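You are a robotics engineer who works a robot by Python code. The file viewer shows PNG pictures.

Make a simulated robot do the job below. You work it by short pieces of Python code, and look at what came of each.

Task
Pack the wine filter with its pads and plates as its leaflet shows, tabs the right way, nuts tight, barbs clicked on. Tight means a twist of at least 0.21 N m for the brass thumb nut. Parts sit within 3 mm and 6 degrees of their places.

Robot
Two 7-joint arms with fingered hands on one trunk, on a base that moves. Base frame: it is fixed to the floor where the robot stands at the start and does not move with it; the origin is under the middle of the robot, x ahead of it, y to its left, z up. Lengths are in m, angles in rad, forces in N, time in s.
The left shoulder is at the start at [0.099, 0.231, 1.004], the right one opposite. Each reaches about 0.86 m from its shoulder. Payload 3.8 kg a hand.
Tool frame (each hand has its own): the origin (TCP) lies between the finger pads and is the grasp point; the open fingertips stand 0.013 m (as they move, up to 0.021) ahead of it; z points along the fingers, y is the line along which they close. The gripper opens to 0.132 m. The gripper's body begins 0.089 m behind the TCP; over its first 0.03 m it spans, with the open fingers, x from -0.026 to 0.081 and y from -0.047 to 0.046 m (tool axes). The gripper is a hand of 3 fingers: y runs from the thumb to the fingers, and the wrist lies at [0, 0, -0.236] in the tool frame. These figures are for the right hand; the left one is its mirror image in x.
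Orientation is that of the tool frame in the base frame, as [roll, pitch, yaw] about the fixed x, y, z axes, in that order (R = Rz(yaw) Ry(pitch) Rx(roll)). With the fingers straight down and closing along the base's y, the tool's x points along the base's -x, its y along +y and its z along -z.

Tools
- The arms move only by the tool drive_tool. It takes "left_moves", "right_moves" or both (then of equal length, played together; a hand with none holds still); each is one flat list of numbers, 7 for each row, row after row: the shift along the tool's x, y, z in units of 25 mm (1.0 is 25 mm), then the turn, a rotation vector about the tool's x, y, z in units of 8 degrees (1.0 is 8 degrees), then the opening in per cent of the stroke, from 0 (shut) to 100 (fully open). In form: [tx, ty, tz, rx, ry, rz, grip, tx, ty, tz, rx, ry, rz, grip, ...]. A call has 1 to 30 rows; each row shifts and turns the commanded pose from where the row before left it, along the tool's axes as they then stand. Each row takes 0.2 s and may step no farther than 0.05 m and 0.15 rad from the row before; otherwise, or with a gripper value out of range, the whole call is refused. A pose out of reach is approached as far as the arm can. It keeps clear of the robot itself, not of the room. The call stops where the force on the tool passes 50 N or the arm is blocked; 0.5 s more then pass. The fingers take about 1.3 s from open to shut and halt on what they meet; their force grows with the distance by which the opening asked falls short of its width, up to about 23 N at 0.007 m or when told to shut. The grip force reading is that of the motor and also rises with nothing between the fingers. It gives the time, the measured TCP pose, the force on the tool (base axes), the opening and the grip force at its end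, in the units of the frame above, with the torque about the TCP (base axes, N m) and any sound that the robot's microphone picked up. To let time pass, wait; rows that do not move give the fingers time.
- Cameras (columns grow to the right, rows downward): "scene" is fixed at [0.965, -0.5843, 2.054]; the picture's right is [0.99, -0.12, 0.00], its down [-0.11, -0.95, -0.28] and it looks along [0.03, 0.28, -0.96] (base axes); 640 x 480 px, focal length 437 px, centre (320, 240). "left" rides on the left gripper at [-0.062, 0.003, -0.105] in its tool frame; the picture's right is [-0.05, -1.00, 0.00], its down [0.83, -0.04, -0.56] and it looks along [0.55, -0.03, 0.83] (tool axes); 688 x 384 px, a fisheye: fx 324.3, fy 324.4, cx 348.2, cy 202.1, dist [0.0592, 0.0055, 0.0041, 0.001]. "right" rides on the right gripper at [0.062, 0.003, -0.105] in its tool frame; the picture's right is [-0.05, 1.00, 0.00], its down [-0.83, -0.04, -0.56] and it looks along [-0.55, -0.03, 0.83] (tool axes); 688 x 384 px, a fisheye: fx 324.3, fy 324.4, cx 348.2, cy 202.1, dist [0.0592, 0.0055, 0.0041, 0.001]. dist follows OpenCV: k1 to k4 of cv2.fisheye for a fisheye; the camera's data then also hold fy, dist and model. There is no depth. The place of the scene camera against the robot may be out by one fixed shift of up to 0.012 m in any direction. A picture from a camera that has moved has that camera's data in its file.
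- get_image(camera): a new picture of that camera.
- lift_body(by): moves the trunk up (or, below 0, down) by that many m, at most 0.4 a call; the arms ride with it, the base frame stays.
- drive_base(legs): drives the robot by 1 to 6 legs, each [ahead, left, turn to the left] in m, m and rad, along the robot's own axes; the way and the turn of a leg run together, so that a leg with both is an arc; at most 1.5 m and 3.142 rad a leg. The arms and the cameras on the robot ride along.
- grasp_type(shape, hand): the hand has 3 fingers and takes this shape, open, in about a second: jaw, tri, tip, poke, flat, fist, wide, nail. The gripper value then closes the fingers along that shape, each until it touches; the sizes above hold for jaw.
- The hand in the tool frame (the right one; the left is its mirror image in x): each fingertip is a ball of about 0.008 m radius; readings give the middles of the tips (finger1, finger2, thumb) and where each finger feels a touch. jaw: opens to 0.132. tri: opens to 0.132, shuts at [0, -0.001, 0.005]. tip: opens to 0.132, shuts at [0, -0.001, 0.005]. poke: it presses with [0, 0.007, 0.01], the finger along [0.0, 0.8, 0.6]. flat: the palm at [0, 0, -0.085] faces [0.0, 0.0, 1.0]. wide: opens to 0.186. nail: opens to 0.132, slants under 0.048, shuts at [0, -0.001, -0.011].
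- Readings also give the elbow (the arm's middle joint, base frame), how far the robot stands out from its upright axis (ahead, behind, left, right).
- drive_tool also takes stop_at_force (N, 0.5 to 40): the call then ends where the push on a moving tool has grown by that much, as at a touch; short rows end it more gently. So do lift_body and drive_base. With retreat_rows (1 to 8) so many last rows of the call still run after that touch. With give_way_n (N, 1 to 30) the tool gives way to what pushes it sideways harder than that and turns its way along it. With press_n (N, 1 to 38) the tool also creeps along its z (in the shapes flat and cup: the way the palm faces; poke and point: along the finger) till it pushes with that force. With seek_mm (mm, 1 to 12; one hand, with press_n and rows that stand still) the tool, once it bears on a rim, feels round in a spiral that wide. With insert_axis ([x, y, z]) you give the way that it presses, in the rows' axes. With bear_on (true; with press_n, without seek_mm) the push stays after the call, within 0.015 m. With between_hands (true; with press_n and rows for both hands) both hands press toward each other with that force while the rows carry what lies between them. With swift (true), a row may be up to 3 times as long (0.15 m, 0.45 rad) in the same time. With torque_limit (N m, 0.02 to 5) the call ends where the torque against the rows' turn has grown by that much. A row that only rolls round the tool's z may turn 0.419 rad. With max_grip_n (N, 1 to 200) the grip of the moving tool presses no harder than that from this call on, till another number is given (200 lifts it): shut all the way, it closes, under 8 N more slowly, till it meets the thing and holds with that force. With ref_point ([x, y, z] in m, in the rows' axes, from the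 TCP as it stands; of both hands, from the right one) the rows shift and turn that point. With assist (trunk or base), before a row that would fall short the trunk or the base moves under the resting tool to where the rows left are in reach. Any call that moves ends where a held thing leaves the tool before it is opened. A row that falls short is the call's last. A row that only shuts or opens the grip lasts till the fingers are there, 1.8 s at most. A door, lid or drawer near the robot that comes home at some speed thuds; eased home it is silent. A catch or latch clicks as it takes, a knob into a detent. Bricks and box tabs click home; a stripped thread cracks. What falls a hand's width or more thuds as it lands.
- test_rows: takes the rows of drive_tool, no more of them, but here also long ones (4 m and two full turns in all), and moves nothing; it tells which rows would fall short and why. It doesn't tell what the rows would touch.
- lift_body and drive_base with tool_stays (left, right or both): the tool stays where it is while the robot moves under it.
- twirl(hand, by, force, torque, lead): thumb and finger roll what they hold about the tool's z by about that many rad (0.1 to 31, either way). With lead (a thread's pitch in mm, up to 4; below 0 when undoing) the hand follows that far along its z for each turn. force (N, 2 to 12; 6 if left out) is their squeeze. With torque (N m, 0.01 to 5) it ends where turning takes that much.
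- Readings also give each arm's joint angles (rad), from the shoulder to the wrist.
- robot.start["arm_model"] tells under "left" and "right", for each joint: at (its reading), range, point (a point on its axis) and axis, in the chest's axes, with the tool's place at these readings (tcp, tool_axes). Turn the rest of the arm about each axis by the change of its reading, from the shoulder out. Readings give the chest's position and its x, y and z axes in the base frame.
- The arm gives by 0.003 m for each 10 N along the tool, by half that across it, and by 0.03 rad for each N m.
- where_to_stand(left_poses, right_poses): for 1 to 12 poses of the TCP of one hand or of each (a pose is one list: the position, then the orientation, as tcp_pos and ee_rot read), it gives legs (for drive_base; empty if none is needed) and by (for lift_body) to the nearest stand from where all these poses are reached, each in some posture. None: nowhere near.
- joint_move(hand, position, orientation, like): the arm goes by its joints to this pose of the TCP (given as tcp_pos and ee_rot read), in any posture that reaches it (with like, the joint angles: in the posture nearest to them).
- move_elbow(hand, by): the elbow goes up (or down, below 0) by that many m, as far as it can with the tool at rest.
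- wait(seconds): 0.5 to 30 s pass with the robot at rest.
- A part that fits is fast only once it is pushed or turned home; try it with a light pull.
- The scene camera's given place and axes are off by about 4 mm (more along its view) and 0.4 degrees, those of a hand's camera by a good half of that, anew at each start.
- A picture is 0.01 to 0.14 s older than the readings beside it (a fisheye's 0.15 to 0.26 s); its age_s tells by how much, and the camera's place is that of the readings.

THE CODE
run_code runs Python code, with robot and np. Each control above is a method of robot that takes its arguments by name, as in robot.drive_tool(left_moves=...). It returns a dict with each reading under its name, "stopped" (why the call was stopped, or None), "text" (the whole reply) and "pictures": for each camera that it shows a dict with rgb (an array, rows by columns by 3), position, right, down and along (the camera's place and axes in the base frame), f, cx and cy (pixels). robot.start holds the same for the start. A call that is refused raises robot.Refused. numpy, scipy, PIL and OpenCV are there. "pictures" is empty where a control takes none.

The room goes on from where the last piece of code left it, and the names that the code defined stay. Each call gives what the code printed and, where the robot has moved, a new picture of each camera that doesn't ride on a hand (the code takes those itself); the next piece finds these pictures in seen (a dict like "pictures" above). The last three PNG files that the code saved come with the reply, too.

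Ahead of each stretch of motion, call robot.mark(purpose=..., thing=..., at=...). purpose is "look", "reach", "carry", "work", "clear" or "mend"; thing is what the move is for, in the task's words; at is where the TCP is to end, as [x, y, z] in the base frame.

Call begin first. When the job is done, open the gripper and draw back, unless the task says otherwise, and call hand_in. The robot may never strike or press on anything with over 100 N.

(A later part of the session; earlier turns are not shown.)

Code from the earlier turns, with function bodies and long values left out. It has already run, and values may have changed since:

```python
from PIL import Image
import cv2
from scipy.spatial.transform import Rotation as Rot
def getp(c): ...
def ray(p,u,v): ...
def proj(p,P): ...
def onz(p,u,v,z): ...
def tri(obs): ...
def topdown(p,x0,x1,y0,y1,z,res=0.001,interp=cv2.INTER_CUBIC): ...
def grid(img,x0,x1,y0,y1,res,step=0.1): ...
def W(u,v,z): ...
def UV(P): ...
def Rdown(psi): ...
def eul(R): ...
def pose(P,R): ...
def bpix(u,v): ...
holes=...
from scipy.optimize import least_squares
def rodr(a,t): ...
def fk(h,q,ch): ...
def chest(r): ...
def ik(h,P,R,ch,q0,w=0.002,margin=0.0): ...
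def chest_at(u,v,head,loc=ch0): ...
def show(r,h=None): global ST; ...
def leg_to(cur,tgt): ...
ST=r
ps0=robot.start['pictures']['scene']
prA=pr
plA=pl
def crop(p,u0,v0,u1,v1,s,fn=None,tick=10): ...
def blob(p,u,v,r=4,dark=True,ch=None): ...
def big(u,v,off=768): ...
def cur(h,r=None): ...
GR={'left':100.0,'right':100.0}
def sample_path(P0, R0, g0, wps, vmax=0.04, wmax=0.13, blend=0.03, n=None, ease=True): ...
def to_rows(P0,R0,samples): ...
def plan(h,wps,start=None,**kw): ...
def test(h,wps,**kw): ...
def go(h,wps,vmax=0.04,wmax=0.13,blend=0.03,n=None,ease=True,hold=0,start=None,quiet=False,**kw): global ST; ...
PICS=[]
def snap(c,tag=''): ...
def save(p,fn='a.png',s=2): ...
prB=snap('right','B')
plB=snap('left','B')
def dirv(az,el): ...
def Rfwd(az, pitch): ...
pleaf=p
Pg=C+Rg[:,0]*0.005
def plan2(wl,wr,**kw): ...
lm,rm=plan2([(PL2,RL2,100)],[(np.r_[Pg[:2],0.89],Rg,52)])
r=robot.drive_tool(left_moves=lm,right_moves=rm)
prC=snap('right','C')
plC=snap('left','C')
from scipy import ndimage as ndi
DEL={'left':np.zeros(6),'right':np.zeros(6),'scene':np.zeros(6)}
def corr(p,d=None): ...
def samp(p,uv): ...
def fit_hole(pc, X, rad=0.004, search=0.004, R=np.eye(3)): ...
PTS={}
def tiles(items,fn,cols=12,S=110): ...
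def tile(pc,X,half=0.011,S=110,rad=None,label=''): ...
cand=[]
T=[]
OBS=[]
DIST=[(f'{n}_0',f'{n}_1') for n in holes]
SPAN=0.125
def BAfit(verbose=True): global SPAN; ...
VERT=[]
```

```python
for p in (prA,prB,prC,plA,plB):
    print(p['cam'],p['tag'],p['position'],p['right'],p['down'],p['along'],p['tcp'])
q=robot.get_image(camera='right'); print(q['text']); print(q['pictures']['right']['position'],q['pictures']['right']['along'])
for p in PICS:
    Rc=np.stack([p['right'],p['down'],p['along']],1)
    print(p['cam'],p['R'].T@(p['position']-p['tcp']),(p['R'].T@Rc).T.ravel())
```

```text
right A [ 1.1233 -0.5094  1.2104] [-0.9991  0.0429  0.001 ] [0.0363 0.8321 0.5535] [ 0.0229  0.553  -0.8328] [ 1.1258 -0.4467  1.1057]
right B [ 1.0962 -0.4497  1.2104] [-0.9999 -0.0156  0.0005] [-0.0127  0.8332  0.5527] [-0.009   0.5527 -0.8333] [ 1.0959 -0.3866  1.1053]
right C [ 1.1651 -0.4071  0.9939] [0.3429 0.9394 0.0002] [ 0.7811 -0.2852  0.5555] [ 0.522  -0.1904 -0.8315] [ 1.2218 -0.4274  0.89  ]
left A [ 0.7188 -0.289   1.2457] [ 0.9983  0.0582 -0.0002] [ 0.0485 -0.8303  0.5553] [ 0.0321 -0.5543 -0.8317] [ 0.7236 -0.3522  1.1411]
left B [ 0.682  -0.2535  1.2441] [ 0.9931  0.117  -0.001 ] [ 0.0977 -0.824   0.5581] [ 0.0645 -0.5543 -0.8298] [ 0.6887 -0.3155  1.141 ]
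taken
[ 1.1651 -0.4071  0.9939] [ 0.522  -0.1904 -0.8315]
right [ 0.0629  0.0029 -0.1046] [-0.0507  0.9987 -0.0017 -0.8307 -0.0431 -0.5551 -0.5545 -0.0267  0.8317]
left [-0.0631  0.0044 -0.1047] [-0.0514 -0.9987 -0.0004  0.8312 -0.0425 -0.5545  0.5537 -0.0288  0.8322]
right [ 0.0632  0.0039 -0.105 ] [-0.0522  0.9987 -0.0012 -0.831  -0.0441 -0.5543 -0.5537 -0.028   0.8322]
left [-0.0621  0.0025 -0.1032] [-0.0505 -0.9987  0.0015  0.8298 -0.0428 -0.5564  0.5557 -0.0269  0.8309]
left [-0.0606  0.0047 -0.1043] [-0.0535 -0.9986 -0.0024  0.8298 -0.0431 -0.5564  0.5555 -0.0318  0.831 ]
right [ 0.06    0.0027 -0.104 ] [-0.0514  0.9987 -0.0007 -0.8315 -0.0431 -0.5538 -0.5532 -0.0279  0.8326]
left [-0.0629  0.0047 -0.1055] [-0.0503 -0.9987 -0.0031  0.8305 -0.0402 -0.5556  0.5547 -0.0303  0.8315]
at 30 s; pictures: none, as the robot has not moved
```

```python
def orth(M): U_,_,Vt=np.linalg.svd(M); return U_@Vt
def camR(p): return orth(np.stack([p['right'],p['down'],p['along']],1))
Rr=orth(np.mean([p['R'].T@camR(p) for p in PICS if p['cam']=='right'],0)); Rl=orth(np.mean([p['R'].T@camR(p) for p in PICS if p['cam']=='left'],0))
Mx=np.diag([-1.,1,1]); Rm=orth((Rr+Mx@Rl@Mx*1.0)/2) if np.abs(Rr-Mx@Rl@Mx).max()<0.05 else None
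print(Rr,Rl,Rm)
NOM={'right':(np.array([0.062,0.0033,-0.1046]),Rm),'left':(np.array([-0.062,0.0033,-0.1046]),Mx@Rm@Mx)}
def toolpose(p):
    t,Rc=NOM[p['cam']]; R2=camR(p)@Rc.T; R=orth(R2+p['R'])
    P=(p['position']-R@t+p['tcp'])/2
    return P,R
def corr(p,d=None,e=None):
    d=DEL[p['cam']] if d is None else d
    q=dict(p)
    if p['cam']=='scene': Rc=camR(p); pos=p['position']
    else:
        if 'T' not in p: p['T']=toolpose(p)
        e=p.get('e',np.zeros(6)) if e is None else e
        P=p['T'][0]+e[:3]; R=Rot.from_rotvec(e[3:]).as_matrix()@p['T'][1]; q['TP']=P; q['TR']=R
        t,Rn=NOM[p['cam']]; Rc=R@Rn; pos=P+R@t
    Rn=Rc@Rot.from_rotvec(d[3:]).as_matrix()
    q['position']=pos+Rc@d[:3]; q['right'],q['down'],q['along']=Rn.T; return q
def BAfit(verbose=True,only=None):
    global SPAN
    keys=sorted({o[1] for o in OBS}); idx={k:i for i,k in enumerate(keys)}
    pics=[]
    for o in OBS:
        if not any(o[0] is q for q in pics): pics.append(o[0])
    grp=[(p,[o for o in OBS if o[0] is p]) for p in pics]
    grp=[(p,np.array([idx[o[1]] for o in g]),np.array([o[2] for o in g]),np.array([o[3] for o in g]),g) for p,g in grp]
    cams=['right','left','scene']; sig={'right':[.0015]*3+[.003]*3,'left':[.0015]*3+[.003]*3,'scene':[.008]*3+[.005]*3}
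    nP=len(keys)*3
    x0=np.r_[np.concatenate([DEL[c] for c in cams]),SPAN,np.concatenate([PTS[k] for k in keys]),np.concatenate([p.get('e',np.zeros(6)) for p in pics])]
    def f(x):
        X=x[19:19+nP].reshape(-1,3); E=x[19+nP:].reshape(-1,6); res=[]
        for (p,ii,uv,s,g),e in zip(grp,E):
            j=cams.index(p['cam']); res.append(((proj(corr(p,x[6*j:6*j+6],e),X[ii])-uv)/s[:,None]).ravel())
        res.append((E/np.array([.0006]*3+[.0011]*3)).ravel())
        for j,c in enumerate(cams): res.append(x[6*j:6*j+6]/sig[c])
        for a,b in DIST:
            if a in idx and b in idx:
                d=X[idx[a]]-X[idx[b]]; res.append([(np.linalg.norm(d)-x[18])/0.0001,d[2]/(0.006 if a.startswith('brown2') else 0.0004)])
        for a,b in VERT:
            if a in idx and b in idx: res.append((X[idx[a]]-X[idx[b]])[:2]/0.00015)
        res.append(((X-x0[19:19+nP].reshape(-1,3))/0.1).ravel())
        return np.concatenate(res)
    s=least_squares(f,x0,loss='soft_l1',f_scale=2.0,x_scale=0.001,max_nfev=30)
    x=s.x; sd=np.sqrt(np.diag(np.linalg.pinv(s.jac.T@s.jac)))
    for j,c in enumerate(cams):
        DEL[c]=x[6*j:6*j+6]; print(c,np.round(DEL[c]*1000,2),'+-',np.round(sd[6*j:6*j+6]*1000,2))
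    SPAN=x[18]; print('span',SPAN,sd[18])
    for k in keys: PTS[k]=x[19+3*idx[k]:22+3*idx[k]]
    for (p,ii,uv,sg,g),ee_ in zip(grp,x[19+nP:].reshape(-1,6)):
        p['e']=ee_
        e=proj(corr(p),np.array([PTS[o[1]] for o in g]))-uv
        print(p['cam'],p['tag'],len(g),'rms',np.sqrt((e**2).mean()).round(2),np.round(ee_*1000,1),[(o[1],np.round(ee,1).tolist()) for o,ee in zip(g,e) if np.linalg.norm(ee)>3*o[3]])
    if verbose:
        for k in keys:
            if only is None or any(k.startswith(o) for o in only): print(k,PTS[k],np.round(sd[19+3*idx[k]:22+3*idx[k]]*1000,1))
for c in DEL: DEL[c]=np.zeros(6)
man=[(plC,'tipL',(310.4,75.3),.6),(plC,'tipR',(367.7,43.5),.6),(plC,'baseL',(311.8,207.3),.6),(plC,'baseR',(360.2,143.6),.6),
 (prB,'tipL',(464.7,255.3),.6),(prB,'tipR',(377.8,265),.6),(prB,'baseL',(446.3,210.3),.6),(prB,'baseR',(372.6,218.3),.6),
 (prA,'tipL',(487.8,276.5),.6),(prA,'tipR',(408.0,289.7),.6),(prA,'baseL',(467.8,231),.6),(prA,'baseR',(399,242.8),.6),
 (pleaf,'tipR',(652.7,263.3),.8),
 (plC,'brown1_0',(521.5,161),.6),(plC,'brown1_1',(546.6,134.8),.5),(plC,'brown2_0',(595,173.7),.5),(plC,'brown2_1',(603,151),.5),(plC,'yel2_1',(498.5,113),.5),
 (plC,'red2_0',(508.3,105.7),.6),(plC,'red3_0',(565.8,114.7),.6),(plC,'blue2_0',(619,114),.6),(pleaf,'top_1',(627,251.5),.6),(pleaf,'red1_1',(664.8,251.6),.6)]
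for p,k,uv,s in man: OBS.append((p,k,np.array(uv),s))
PTS.update(tipL=np.array([0.925,-0.15,0.885]),tipR=np.array([1.05,-0.13,0.885]),baseL=np.array([0.925,-0.15,0.775]),baseR=np.array([1.05,-0.13,0.775]))
DIST+=[('tipL','tipR'),('baseL','baseR')]; VERT=[('tipL','baseL'),('tipR','baseR')]
BAfit()
```

```text
[[-0.0514 -0.8311 -0.5538]
 [ 0.9987 -0.0434 -0.0275]
 [-0.0012 -0.5545  0.8322]] [[-0.0514  0.8303  0.5549]
 [-0.9987 -0.0421 -0.0295]
 [-0.0011 -0.5557  0.8314]] [[-0.0514 -0.8307 -0.5544]
 [ 0.9987 -0.0428 -0.0285]
 [-0.     -0.5551  0.8318]]
right [ 0.52  2.61 -0.6  -6.69 -0.14  1.23] +- [0.65 1.01 1.15 1.34 1.73 1.87]
left [-0.77  1.08  2.37  0.88 -1.38 -2.2 ] +- [1.12 1.21 1.22 2.24 2.11 1.94]
scene [ -7.69  -1.06 -11.1    1.37  -3.44   2.4 ] +- [4.8  4.75 4.14 3.47 3.69 2.36]
span 0.12435158973703202 0.0003757889705293092
right A 25 rms 0.17 [ 0.2  2.2 -0.2  0.5  0.3 -0.4] []
right B 26 rms 0.18 [-0.5 -1.3  1.6  0.1  0.  -1.3] []
right C 10 rms 0.07 [-0.1 -0.2 -0.5 -0.3  0.2  1.6] []
scene S 24 rms 0.11 [ 0. -0. -0.  0. -0. -0.] []
left C 12 rms 0.27 [ 0.4  0.4 -0.1 -0.1 -0.9  1.2] []
left leaf 3 rms 0.36 [-0.  -0.4 -0.2 -0.4  0.5 -0.9] []
baseL [ 0.9268 -0.1449  0.7835] [1.  1.  1.6]
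baseR [ 1.0499 -0.127   0.7835] [0.9 0.9 1.6]
blue1_0 [ 1.5414 -0.2353  0.7818] [2.2 1.4 2.3]
blue1_1 [ 1.6607 -0.2706  0.7818] [2.4 1.5 2.3]
blue2_0 [ 1.5647 -0.5297  0.7823] [1.9 1.2 1.8]
blue2_1 [ 1.5937 -0.4087  0.7823] [1.9 1.1 1.8]
brown1_0 [ 1.1301 -0.304   0.7835] [0.7 0.7 1.6]
brown1_1 [ 1.2495 -0.3388  0.7834] [0.8 0.7 1.6]
brown2_0 [ 1.1677 -0.4051  0.7846] [0.6 0.6 1.6]
brown2_1 [ 1.2868 -0.44    0.7771] [0.8 0.7 1.6]
red1_0 [ 1.281  -0.2038  0.7829] [1.1 1.2 1.8]
red1_1 [ 1.3164 -0.0846  0.7829] [1.3 1.3 1.8]
red2_0 [ 1.3374 -0.2703  0.7822] [1.2 1.  1.9]
red2_1 [ 1.4568 -0.3049  0.7822] [1.4 1.1 1.9]
red3_0 [ 1.4005 -0.3821  0.782 ] [1.3 0.8 1.8]
red3_1 [ 1.5184 -0.4216  0.7821] [1.5 1.  1.7]
tipL [ 0.9268 -0.145   0.8942] [1.  1.  1.4]
tipR [ 1.0499 -0.127   0.8942] [0.9 0.9 1.4]
top_0 [ 1.1802 -0.172   0.7841] [1.2 1.3 2. ]
top_1 [ 1.2228 -0.0552  0.7841] [1.5 1.4 2. ]
white1_0 [ 1.3819 -0.1168  0.7846] [1.6 1.5 1.9]
white1_1 [ 1.5014 -0.1512  0.7846] [1.8 1.5 1.8]
white2_0 [ 1.5131 -0.3279  0.7846] [2.  1.2 2.2]
white2_1 [ 1.6325 -0.3627  0.7845] [2.2 1.3 2.2]
yel1_0 [ 1.5607 -0.168   0.7836] [2.3 1.7 2.3]
yel1_1 [ 1.6801 -0.2028  0.7837] [2.5 1.7 2.3]
yel2_0 [ 1.1574 -0.224   0.784 ] [0.8 0.9 1.7]
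yel2_1 [ 1.2769 -0.2586  0.784 ] [1.  0.9 1.7]
at 30 s; pictures: none, as the robot has not moved
```

```python
def partframe(n):
    a,b=PTS[n+'_0'],PTS[n+'_1']; ex=(b-a)/np.linalg.norm(b-a); ey=np.cross([0,0,1],ex); ey/=np.linalg.norm(ey)
    return (a+b)/2,np.stack([ex,ey,np.cross(ex,ey)],1)
def rect(pc,C,R,hx=0.1,hy=0.05,res=0.00025):
    xs=np.arange(-hx,hx,res); ys=np.arange(hy,-hy,-res); X,Y=np.meshgrid(xs,ys)
    uv=proj(pc,C+X[...,None]*R[:,0]+Y[...,None]*R[:,1]).astype(np.float32)
    im=cv2.remap(pc['rgb'],uv[...,0],uv[...,1],cv2.INTER_CUBIC)
    for x in np.arange(-round(hx,2),hx,0.01):
        u=int(round((x+hx)/res)); cv2.line(im,(u,0),(u,8),(255,0,255),1); cv2.putText(im,'%d'%round(x*1000),(u-10,20),0,0.35,(255,0,255),1)
    for y in np.arange(-round(hy,2),hy,0.01):
        v=int(round((hy-y)/res)); cv2.line(im,(0,v),(8,v),(255,0,255),1); cv2.putText(im,'%d'%round(y*1000),(10,v+4),0,0.35,(255,0,255),1)
    return im
tiles([rect(corr(prC),*partframe('brown2')),rect(corr(prC),*partframe('brown1')),rect(corr(prB),*partframe('brown1')),rect(corr(prB),*partframe('red2')),
       rect(corr(prB),*partframe('blue2')),rect(corr(prB),*partframe('top'))],'a.png',cols=2)
print('board FL',tri([(corr(prA),393.8,76.2),(corr(plC),*big(1200,462,0)),(corr(plA),*big(1101,217,0))]))
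print('board BL',tri([(corr(prA),*big(664,1332)),(corr(plC),334.6,100)]))
print('body FL top',tri([(corr(prB),472.5,179.7),(corr(plC),*big(714,527,0))]))
print('body BL top',tri([(corr(prB),467.5,231),(corr(plC),*big(464,444,0))]))
print('body BR top',tri([(corr(prB),350.7,244.3),(corr(plC),330.6,121.5)]))
print('body FR top',tri([(corr(prB),343,193.6),(corr(plC),*big(828,284,0))]))
crop(plC,560,200,620,250,16,'b.png'); crop(plC,335,245,375,290,16,'c.png');
```

```text
board FL (array([ 1.064 , -0.4057,  0.7666]), array([0.0029, 0.0032, 0.0042]))
board BL (array([ 1.1774, -0.0167,  0.7715]), array([0.0001, 0.0001]))
body FL top (array([ 0.8935, -0.2045,  0.7826]), array([0.0006, 0.0006]))
body BL top (array([ 0.8778, -0.0987,  0.782 ]), array([0.0002, 0.0002]))
body BR top (array([ 1.0855, -0.0661,  0.7808]), array([0.0005, 0.0005]))
body FR top (array([ 1.0996, -0.1735,  0.7794]), array([0.0012, 0.0012]))
at 30 s; pictures: a.png, b.png, c.png
```

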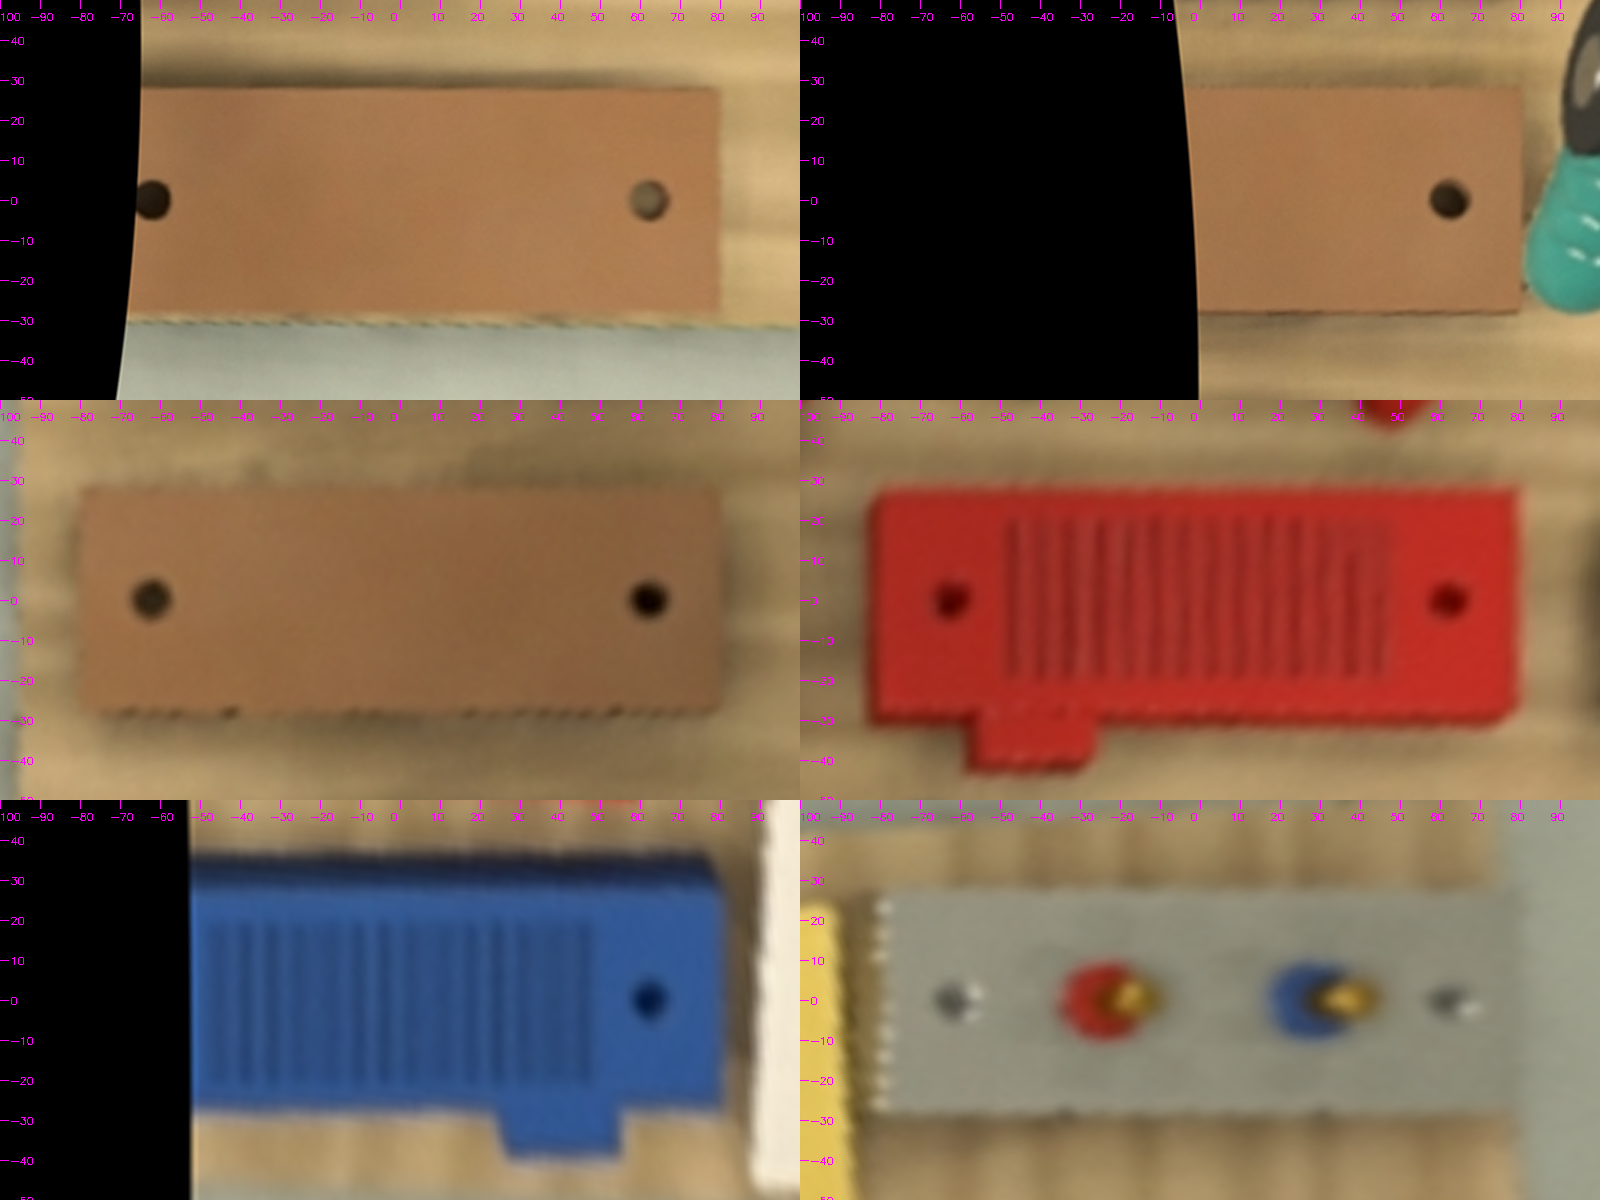

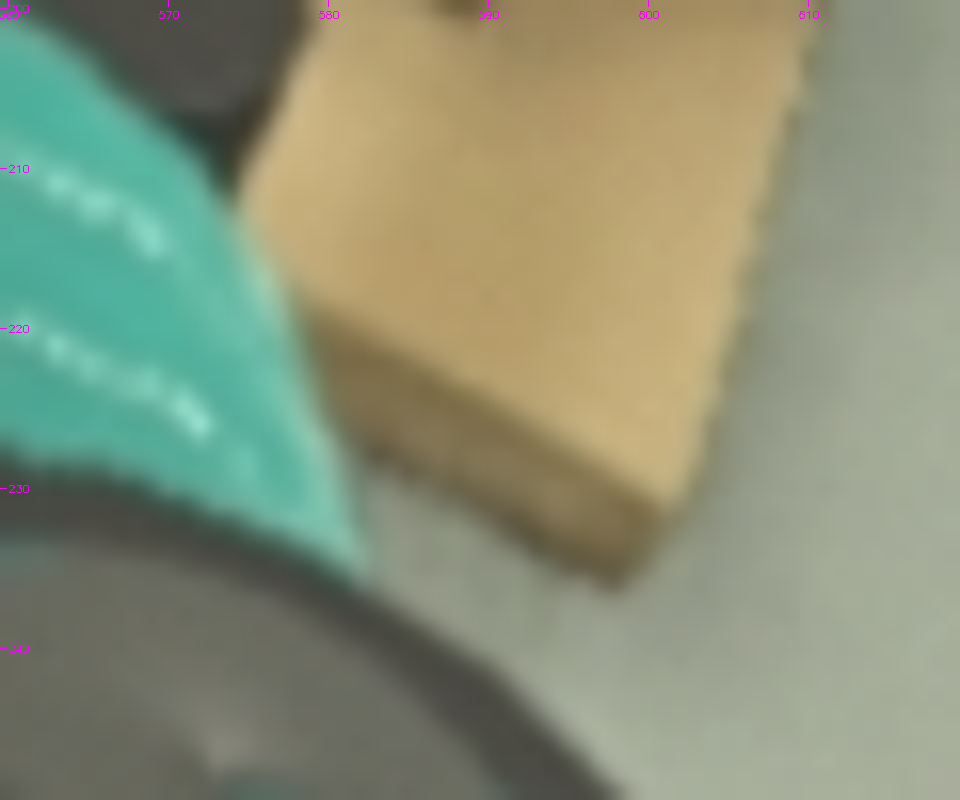

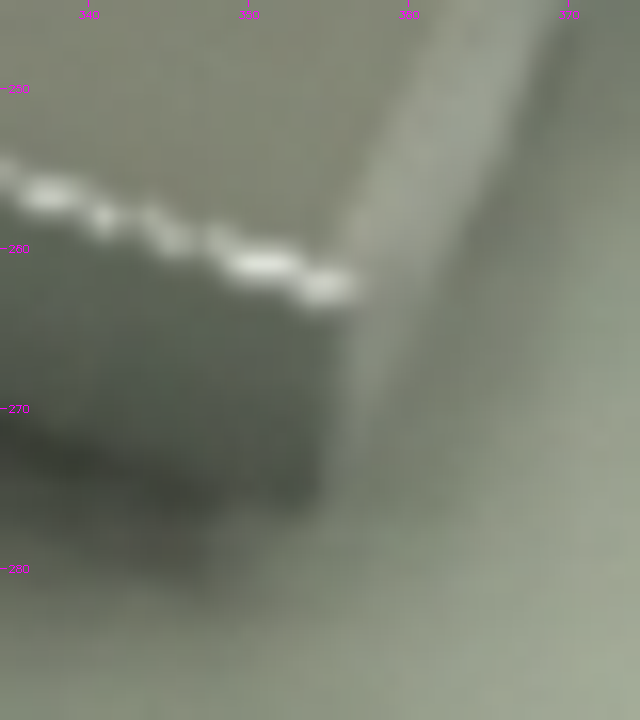

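```python
EST={}
def setest(h,p=None):
    if p is None: EST[h]=cur(h)
    else:
        pc=corr(p); EST[h]=(pc['TP'],pc['TR'])
def grasp_pose(n,dx=0.005,z=0.786,flip=False,dy=0.001):
    C,Rp=partframe(n); psi=np.arctan2(Rp[1,0],Rp[0,0])+(np.pi if flip else 0)
    R=Rdown(psi); P=C+R[:,0]*dx+R[:,1]*dy; P[2]=z; return P,R
def mark(purpose,thing,P): robot.mark(purpose=purpose,thing=thing,at=[round(float(x),4) for x in P])
setest('right',prC)
Pg,Rg=grasp_pose('brown1',z=0.815)
mark('reach','first brown pad',[Pg[0],Pg[1],0.786])
go('right',[(Pg,Rg,54)],start=EST['right'])
p=snap('right','D'); prD=p; save(p,'a.png'); setest('right',p); print(EST['right'][0]-Pg, ST['right_fingertips'])
q=snap('left','D'); save(q,'b.png')
```

```text
stopped=None; clock=32.0; tcp_pos=[1.1843, -0.3193, 0.8172]; ee_rot=[3.138, -0.008, 2.854]; contact_force=[-0.5, 0.0, -0.3]; moment=[-0.01, -0.01, 0.02]; finger_gap=0.0704; grasp_force=0.0; joint angles=[1.85, 1.655, -1.459, 2.112, 1.667, -1.312, 1.227]
  extra: {"right joints allow a turn about the tool's z of": [1.745, -4.189]}
  rows 5 err mm [-1.  -0.3  2.2] deg [ 0.33  0.38 -0.23]
[-0.0011 -0.0017  0.002 ] [[0.0118, 0.0428, 0.0058], [-0.0122, 0.0424, 0.0052], [-0.0001, -0.0437, 0.0037]]
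at 32 s; pictures: scene, a.png, b.png
```

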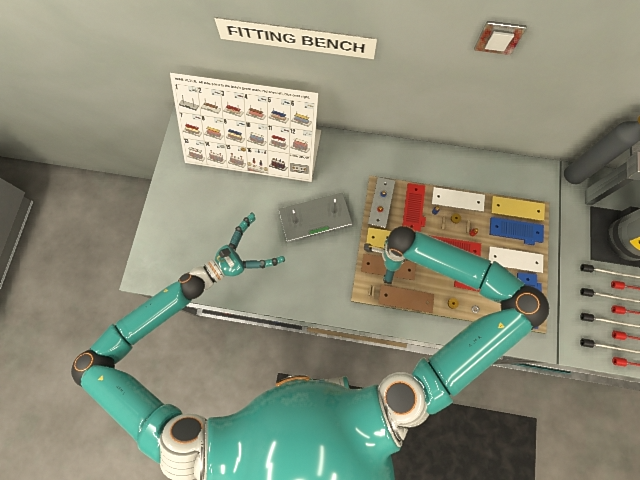

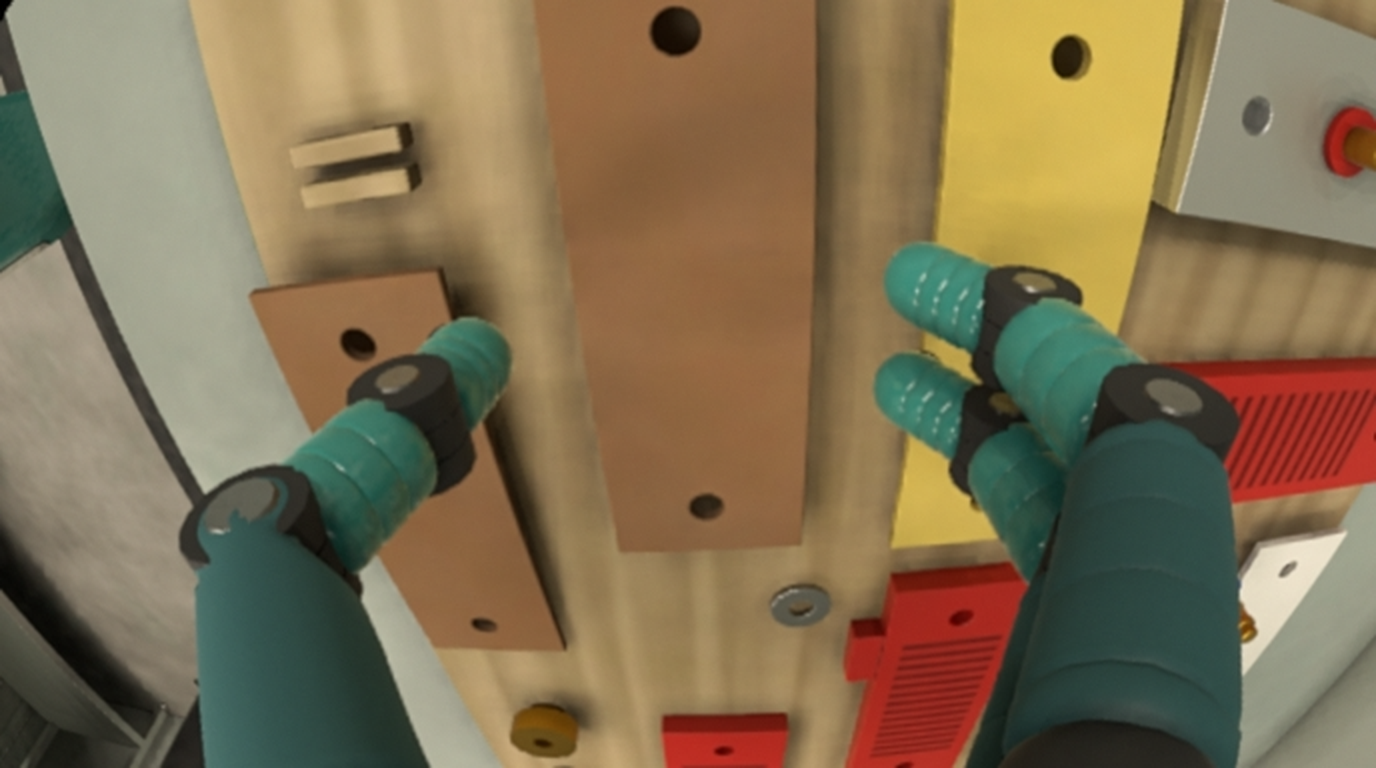

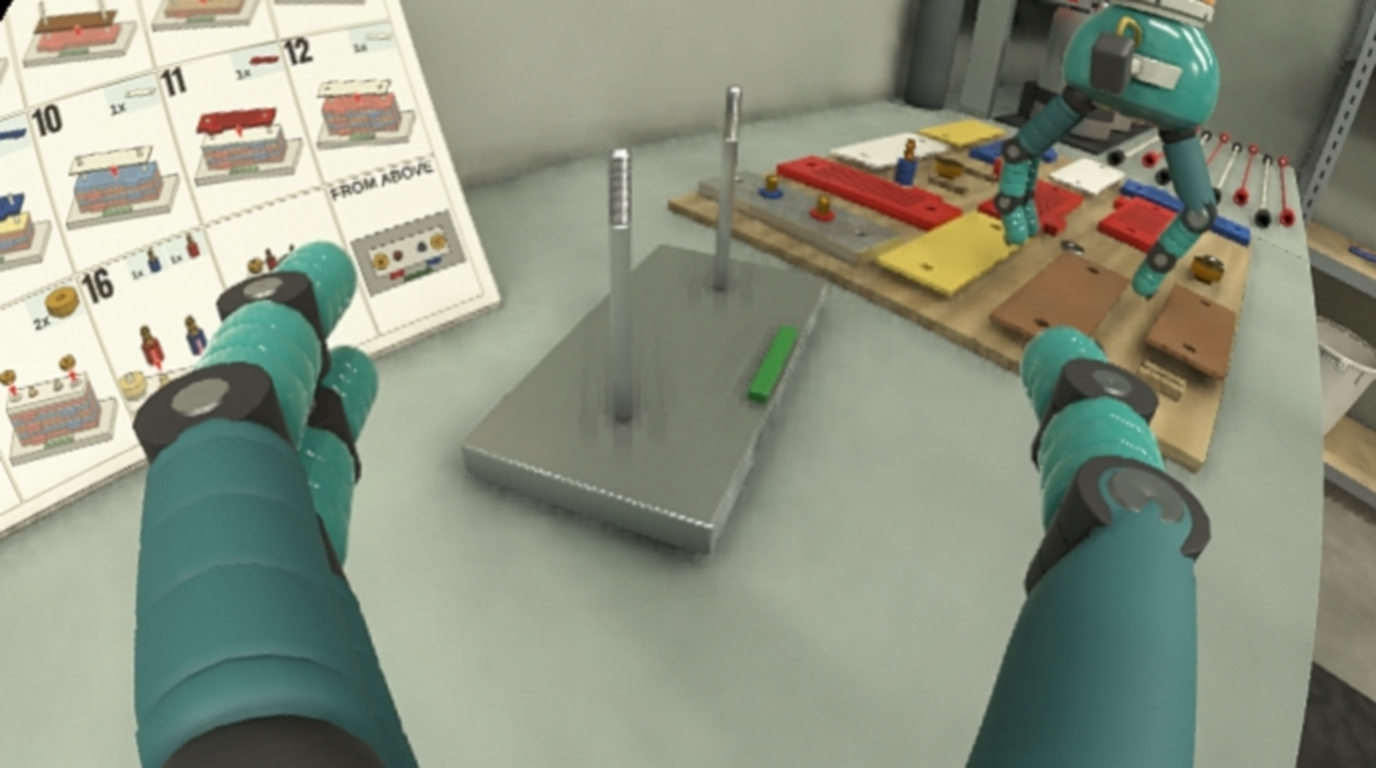

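```python
def addholes(p,keys,search=0.003,sig=0.3,fn='c.png'):
    pc=corr(p); T=[]
    for k in keys:
        rad=0.0048 if k[:3] in('bro','yel','whi') else 0.0044
        f=fit_hole(pc,PTS[k],rad=rad,search=search)
        if f is None: print('no fit',k); continue
        OBS.append((p,k,proj(pc,f[0]),sig)); T.append(tile(pc,f[0],rad=f[1],label=k)); print(k,np.round((f[0]-PTS[k])*1000,1),round(f[1]*1000,2),round(f[2],2),f[3])
    if T and fn: tiles(T,fn)
addholes(prD,['brown1_0','brown1_1','brown2_0','brown2_1','yel2_0','top_0','red2_0','red3_0','white1_0'])
BAfit(only=['brown','tip','base','red2'])
def drawtips(p,r=None,s=2):
    r=r or ST; pc=corr(p); im=np.array(Image.fromarray(p['rgb']).resize((688*s,384*s),Image.BICUBIC))
    for t in r[p['cam']+'_fingertips']:
        X=pc['TP']+pc['TR']@np.array(t); d=X-pc['position']; d/=np.linalg.norm(d)
        a=np.cross(d,[0,0,1]); a/=np.linalg.norm(a); b=np.cross(d,a)
        for th in np.linspace(0,2*np.pi,40):
            uv=(proj(pc,X+0.008*(np.cos(th)*a+np.sin(th)*b))+.5)*s-.5; cv2.circle(im,(int(round(uv[0])),int(round(uv[1]))),1,(255,0,0),-1)
    return im
p2=snap('right','D2')
Image.fromarray(drawtips(p2,s=4)[400:1000,800:2100]).save('a.png')
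```

```text
brown1_0 [-0.2 -1.4  0. ] 5.02 0.04 29
brown1_1 [ 1.8 -2.3  0. ] 4.96 0.13 36
brown2_0 [ 0.5 -3.7  0. ] 4.87 0.18 32
brown2_1 [ 1.4 -3.2  0. ] 4.56 0.27 36
yel2_0 [0.2 0.1 0. ] 4.81 0.15 36
top_0 [1.2 1.5 0. ] 4.81 0.38 36
red2_0 [ 2.6 -0.8  0. ] 4.45 0.15 36
red3_0 [ 3.  -2.7  0. ] 4.26 0.22 36
white1_0 [4.3 2.6 0. ] 4.81 0.19 36
right [ 0.77  1.73 -0.44 -7.96  0.24  1.05] +- [0.59 0.89 1.09 1.17 1.6  1.76]
left [-0.15  0.59  1.94  0.67 -1.1  -2.25] +- [1.06 1.14 1.16 2.14 2.04 1.92]
scene [-6.56 -0.12 -7.97  1.9  -4.29  2.46] +- [4.78 4.73 3.88 3.47 3.69 2.29]
span 0.12386441268205509 0.0003307650132722707
right A 25 rms 0.2 [ 0.2  2.6 -0.2  0.5  0.3 -0.3] []
right B 26 rms 0.2 [-0.5 -1.1  1.8  0.2  0.  -1.2] []
right C 10 rms 0.1 [-0.3 -0.7  0.1  0.2  0.4  1.4] []
scene S 24 rms 0.1 [-0.  0. -0. -0. -0.  0.] []
left C 12 rms 0.28 [ 0.6  0.5  0.1 -0.2 -0.9  1.5] []
left leaf 3 rms 0.38 [-0.  -0.6 -0.3 -0.4  0.6 -1.1] []
right D 9 rms 0.1 [ 0.1  0.5 -1.  -0.5 -0.1  0.1] []
baseL [ 0.9269 -0.1458  0.7848] [0.9 0.9 1.5]
baseR [ 1.0495 -0.1278  0.7847] [0.9 0.8 1.5]
brown1_0 [ 1.1297 -0.3044  0.7849] [0.6 0.6 1.4]
brown1_1 [ 1.2486 -0.3393  0.7849] [0.7 0.6 1.4]
brown2_0 [ 1.1671 -0.4052  0.7864] [0.5 0.6 1.4]
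brown2_1 [ 1.2857 -0.4399  0.7782] [0.7 0.7 1.4]
red2_0 [ 1.3362 -0.2706  0.7832] [1.  0.8 1.5]
red2_1 [ 1.4552 -0.3052  0.7832] [1.2 1.  1.5]
tipL [ 0.9269 -0.1458  0.8952] [0.9 0.9 1.3]
tipR [ 1.0495 -0.1279  0.8952] [0.9 0.8 1.3]
at 32 s; pictures: c.png, a.png
```

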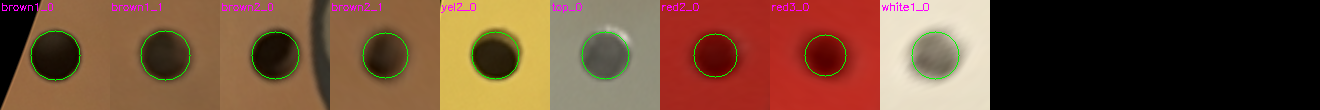

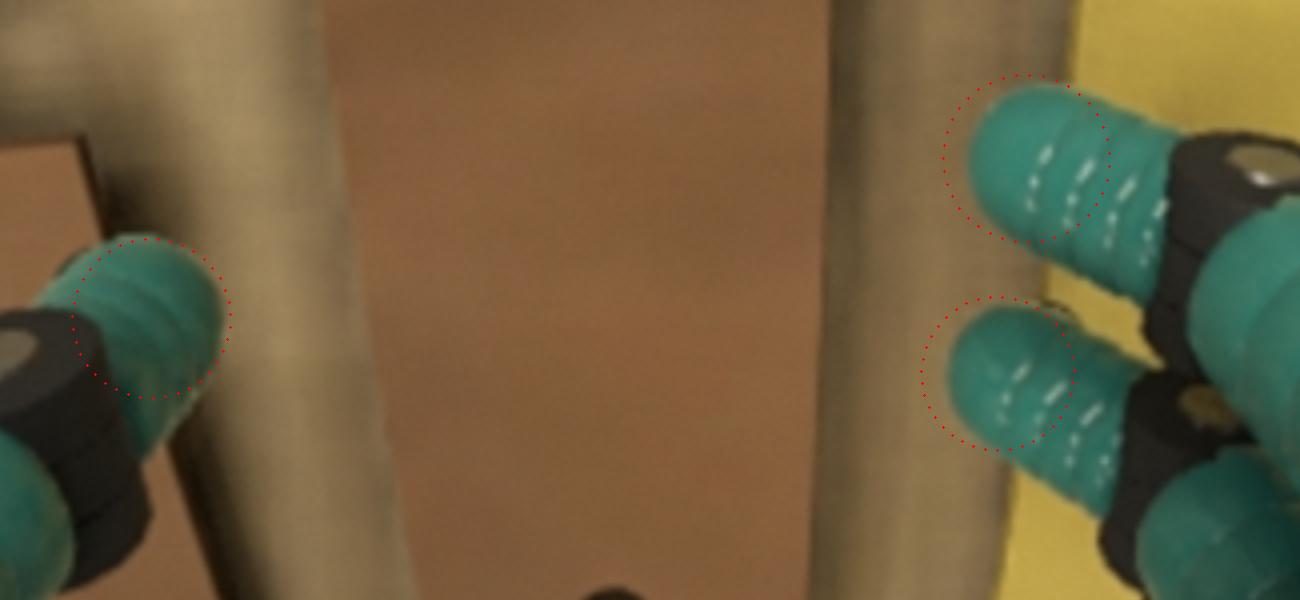

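```python
f1=fit_hole(corr(prD),PTS['brown1_1'],rad=0.0048,search=0.002); p2['e']=prD['e']; f2=fit_hole(corr(p2),PTS['brown1_1'],rad=0.0048,search=0.002); print(f1,f2, p2['position']-prD['position'])
def snap(c,tag=''):
    robot.get_image(camera=c)
    p=robot.get_image(camera=c)['pictures'][c]
    if c!='scene': p['tcp'],p['R']=cur(c); p['tips']=ST[c+'_fingertips']
    p['tag']=tag; p['cam']=c; PICS.append(p); return p
def run(h,samples,start,quiet=False,**kw):
    global ST
    rows=to_rows(start[0],start[1],samples)
    r=robot.drive_tool(**{h+'_moves':rows},**kw); ST=r; GR[h]=rows[-1]
    if not quiet: show(r,h)
    return r
setest('right',prD)
Pg,Rg=grasp_pose('brown1',z=0.792)
S=sample_path(*EST['right'],54,[(Pg,Rg,52)],vmax=0.006,ease=False)
S+=[(Pg-[0,0,0.001*k],Rg,52) for k in range(1,11)]
r=run('right',S,EST['right'],stop_at_force=2.5); print(r['text'])
```

```text
(array([ 1.2486, -0.3393,  0.7849]), np.float64(0.004857186705985458), np.float64(0.12479031088225342), 36) (array([ 1.2486, -0.3393,  0.7849]), np.float64(0.0048585784283487945), np.float64(0.13537178331874355), 36) [0. 0. 0.]
stopped=stopped in row 14 (right hand): the force on the tool changed by as much as was asked; the commanded pose now lies on the row's line, as far along as the tool got; clock=35.7; tcp_pos=[1.1844, -0.319, 0.7833]; ee_rot=[3.138, 0.001, 2.863]; contact_force=[0.1, -0.9, 0.3]; moment=[-0.02, 0.0, -0.04]; finger_gap=0.0691; grasp_force=0.1; joint angles=[1.784, 1.616, -1.482, 2.098, 1.595, -1.253, 1.239]
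  extra: {'right_touch': [[0.0129, 0.0435, 0.0139], None, None], "right joints allow a turn about the tool's z of": [1.745, -4.189], 'stopped in row 14 (right hand)': "the force on the tool changed by as much as was asked; the commanded pose now lies on the row's line, as far along as the tool got"}
clock: 35.7
left_tcp_pos: [0.843, -0.2223, 0.8877]
left_ee_rot: [3.109, 1.486, -2.675]
left_contact_force: [-0.6, -0.3, -0.3]
left_moment: [0.02, 0.02, 0.01]
left_finger_gap: 0.1319
left_grasp_force: 0.0
left_shape: jaw
left_fingertips: [[-0.012, 0.074, 0.0046], [0.0121, 0.0732, 0.005], [-0.0006, -0.0751, 0.0037]]
left_joint angles: [1.272, 1.159, -1.025, 1.93, 0.251, 0.106, 2.534]
left_elbow: [0.4063, -0.5205, 0.965]
right_tcp_pos: [1.1844, -0.319, 0.7833]
right_ee_rot: [3.138, 0.001, 2.863]
right_contact_force: [0.1, -0.9, 0.3]
right_moment: [-0.02, 0.0, -0.04]
right_finger_gap: 0.0691
right_grasp_force: 0.1
right_shape: jaw
right_fingertips: [[0.0114, 0.0415, 0.0047], [-0.0118, 0.0416, 0.0047], [-0.0001, -0.0437, 0.0037]]
right_touch: [[0.0129, 0.0435, 0.0139], -, -]
right_joint angles: [1.784, 1.616, -1.482, 2.098, 1.595, -1.253, 1.239]
right_elbow: [1.3982, -0.5064, 1.1122]
right joints allow a turn about the tool's z of: [1.745, -4.189]
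trunk travel left (down, up): [-0.36, 0.121]
robot x, y, heading: [0.8937, -0.778, 1.641]
stands out: [0.641, 0.28, 0.539, 0.595]
chest position: [0.8949, -0.7356, 1.0601]
chest axes: [[-0.0592, 0.8795, -0.4722], [-0.9977, -0.0672, 0.0], [-0.0318, 0.4712, 0.8815]]
stopped in row 14 (right hand): the force on the tool changed by as much as was asked; the commanded pose now lies on the row's line, as far along as the tool got
at 36 s; pictures: scene
```

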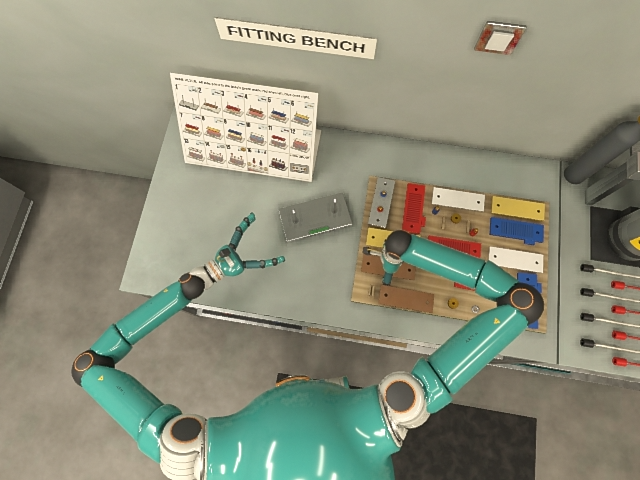

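```python
prE=snap('right','E'); plE=snap('left','E')
addholes(prE,['brown1_0','brown1_1','brown2_1','yel2_0','red2_0'],fn=None)
BAfit(only=['brown','tip','base','red2'])
setest('right',prE); print(EST['right'][0],prE['T'][0])
Image.fromarray(drawtips(prE)).save('a.png')
crop(plE,470,90,630,210,8,'b.png');
```

```text
brown1_0 [-0.6  0.   0. ] 4.99 0.04 25
brown1_1 [ 0.5 -0.2  0. ] 4.95 0.07 36
brown2_1 [ 0.9 -1.7  0. ] 4.35 0.28 36
yel2_0 [-0.5  0.3  0. ] 4.76 0.33 36
red2_0 [0.8 0.5 0. ] 4.44 0.17 23
right [ 0.73  1.84 -0.27 -7.53  0.51  1.06] +- [0.56 0.87 1.07 1.14 1.58 1.75]
left [-0.04  0.48  1.87  0.49 -1.07 -2.38] +- [1.04 1.12 1.15 2.12 2.03 1.93]
scene [-6.3  -0.2  -7.05  1.81 -4.47  2.36] +- [4.77 4.72 3.74 3.47 3.69 2.28]
span 0.1237244403190667 0.000299588577628954
right A 25 rms 0.2 [ 0.1  2.7 -0.1  0.6  0.3 -0.3] []
right B 26 rms 0.2 [-0.5 -1.1  1.8  0.3  0.1 -1.2] []
right C 10 rms 0.11 [-0.6 -0.6  0.3  0.1  0.3  1.5] []
scene S 24 rms 0.1 [ 0.  0. -0. -0. -0.  0.] []
left C 12 rms 0.28 [ 0.6  0.5  0.1 -0.2 -0.9  1.6] []
left leaf 3 rms 0.39 [-0.  -0.6 -0.3 -0.4  0.6 -1.1] []
right D 9 rms 0.1 [-0.1  0.5 -0.7 -1.  -0.3  0.2] []
right E 5 rms 0.15 [ 0.4 -0.1 -0.4  0.7  0.4 -0.1] []
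baseL [ 0.927  -0.1459  0.785 ] [0.9 0.9 1.5]
baseR [ 1.0494 -0.128   0.7849] [0.8 0.8 1.5]
brown1_0 [ 1.1296 -0.3045  0.7852] [0.5 0.6 1.4]
brown1_1 [ 1.2483 -0.3392  0.7853] [0.6 0.6 1.3]
brown2_0 [ 1.167  -0.4051  0.7868] [0.5 0.6 1.3]
brown2_1 [ 1.2854 -0.4399  0.7787] [0.6 0.6 1.3]
red2_0 [ 1.336  -0.2706  0.7834] [0.9 0.7 1.4]
red2_1 [ 1.4548 -0.3051  0.7834] [1.1 0.9 1.4]
tipL [ 0.927  -0.1459  0.8953] [0.9 0.9 1.3]
tipR [ 1.0494 -0.128   0.8953] [0.8 0.8 1.3]
[ 1.185  -0.3193  0.7831] [ 1.1846 -0.3193  0.7835]
at 36 s; pictures: a.png, b.png
```

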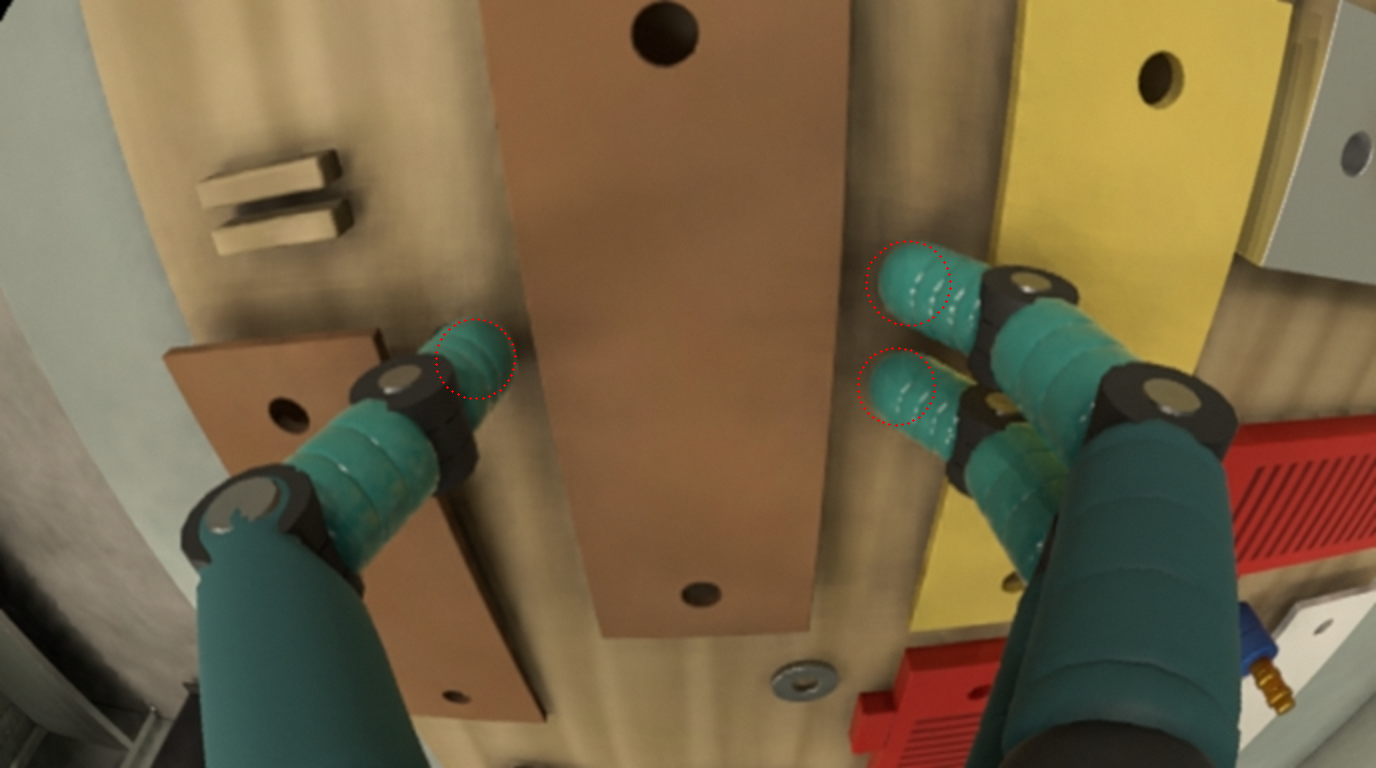

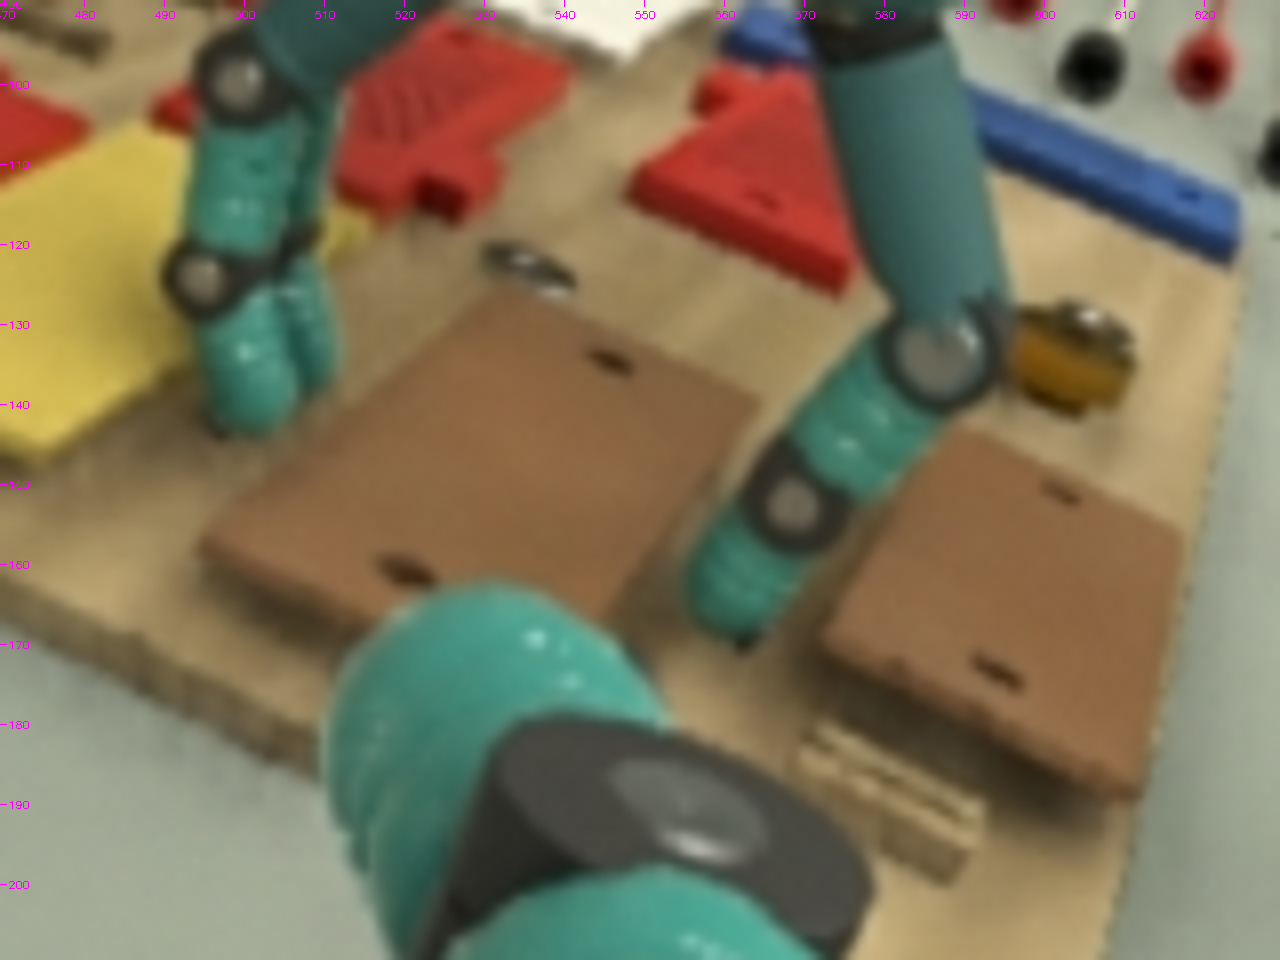

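```python
def tipfit(p,t,side):
    pc=corr(p); X=pc['TP']+pc['TR']@np.array(t); c=proj(pc,X); rad=0.008/np.linalg.norm(X-pc['position'])*330
    angs=np.radians(np.arange(-135,15,5) if side<0 else np.arange(130,285,5))
    pts=[]
    for a in angs:
        rr=np.arange(rad-9,rad+8,0.1); uv=c+np.outer(rr,[np.cos(a),np.sin(a)]); s=samp(p,uv)
        g=(s[:,1]-s[:,0])/(s.sum(1)+10); lo=np.median(g[-15:]); hi=np.median(g[:15])
        if hi-lo<0.08: continue
        j=np.where(g>(lo+hi)/2)[0][-1]; pts.append(uv[j])
    D=np.array([ray(pc,*q) for q in pts])
    def f(x): d=ray(pc,x[0],x[1]); return (np.arccos(np.clip(D@d,-1,1))-x[2])*324
    s=least_squares(f,[c[0],c[1],rad/330],loss='soft_l1',f_scale=0.3)
    return s.x[:2],np.sin(s.x[2])*np.linalg.norm(X-pc['position']),np.sqrt((s.fun**2).mean()),c,np.array(pts)
TIPOBS=[]
prA['tips']=[[0.012,0.074,0.005],[-0.012,0.074,0.005],[0,-0.075,0.004]]
prD['tips']=[[0.012,0.0426,0.005],[-0.012,0.0426,0.005],[0,-0.0437,0.004]]
prE['tips']=[[0.012,0.0417,0.005],[-0.012,0.0417,0.005],[0,-0.0435,0.004]]
ims=[]
for p in (prA,prD,prE):
    for t,side in zip(p['tips'],(1,1,-1)):
        uv,rad,rms,c,pts=tipfit(p,t,side); print(p['tag'],uv,uv-c,round(rad*1000,2),round(rms,2),len(pts)); TIPOBS.append((p,np.array(t),uv))
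        u0,v0=int(uv[0])-30,int(uv[1])-30; im=crop(p,u0,v0,u0+60,v0+60,6,tick=0)
        for q in pts: cv2.circle(im,(int((q[0]-u0+.5)*6),int((q[1]-v0+.5)*6)),1,(255,0,0),-1)
        ims.append(im)
tiles(ims,'a.png',cols=3)
```

```text
A [535.5328 140.4552] [6.0734 1.3049] 7.51 0.22 30
A [523.6958 191.201 ] [6.2779 1.2582] 7.5 0.22 31
A [167.6756 184.6626] [-3.1807  1.6107] 8.69 0.15 30
D [460.7496 140.5091] [4.3626 1.1016] 7.25 0.09 31
D [453.7263 193.4774] [4.0364 0.7883] 7.1 0.07 31
D [232.8782 180.2741] [-4.6646  1.7897] 8.46 0.24 30
E [458.3295 140.654 ] [4.1965 1.2124] 7.4 0.11 31
E [451.7622 193.4878] [4.1395 0.7129] 7.35 0.09 31
E [235.9924 178.6648] [-2.0115  0.2096] 7.82 0.29 30
at 36 s; pictures: a.png
```

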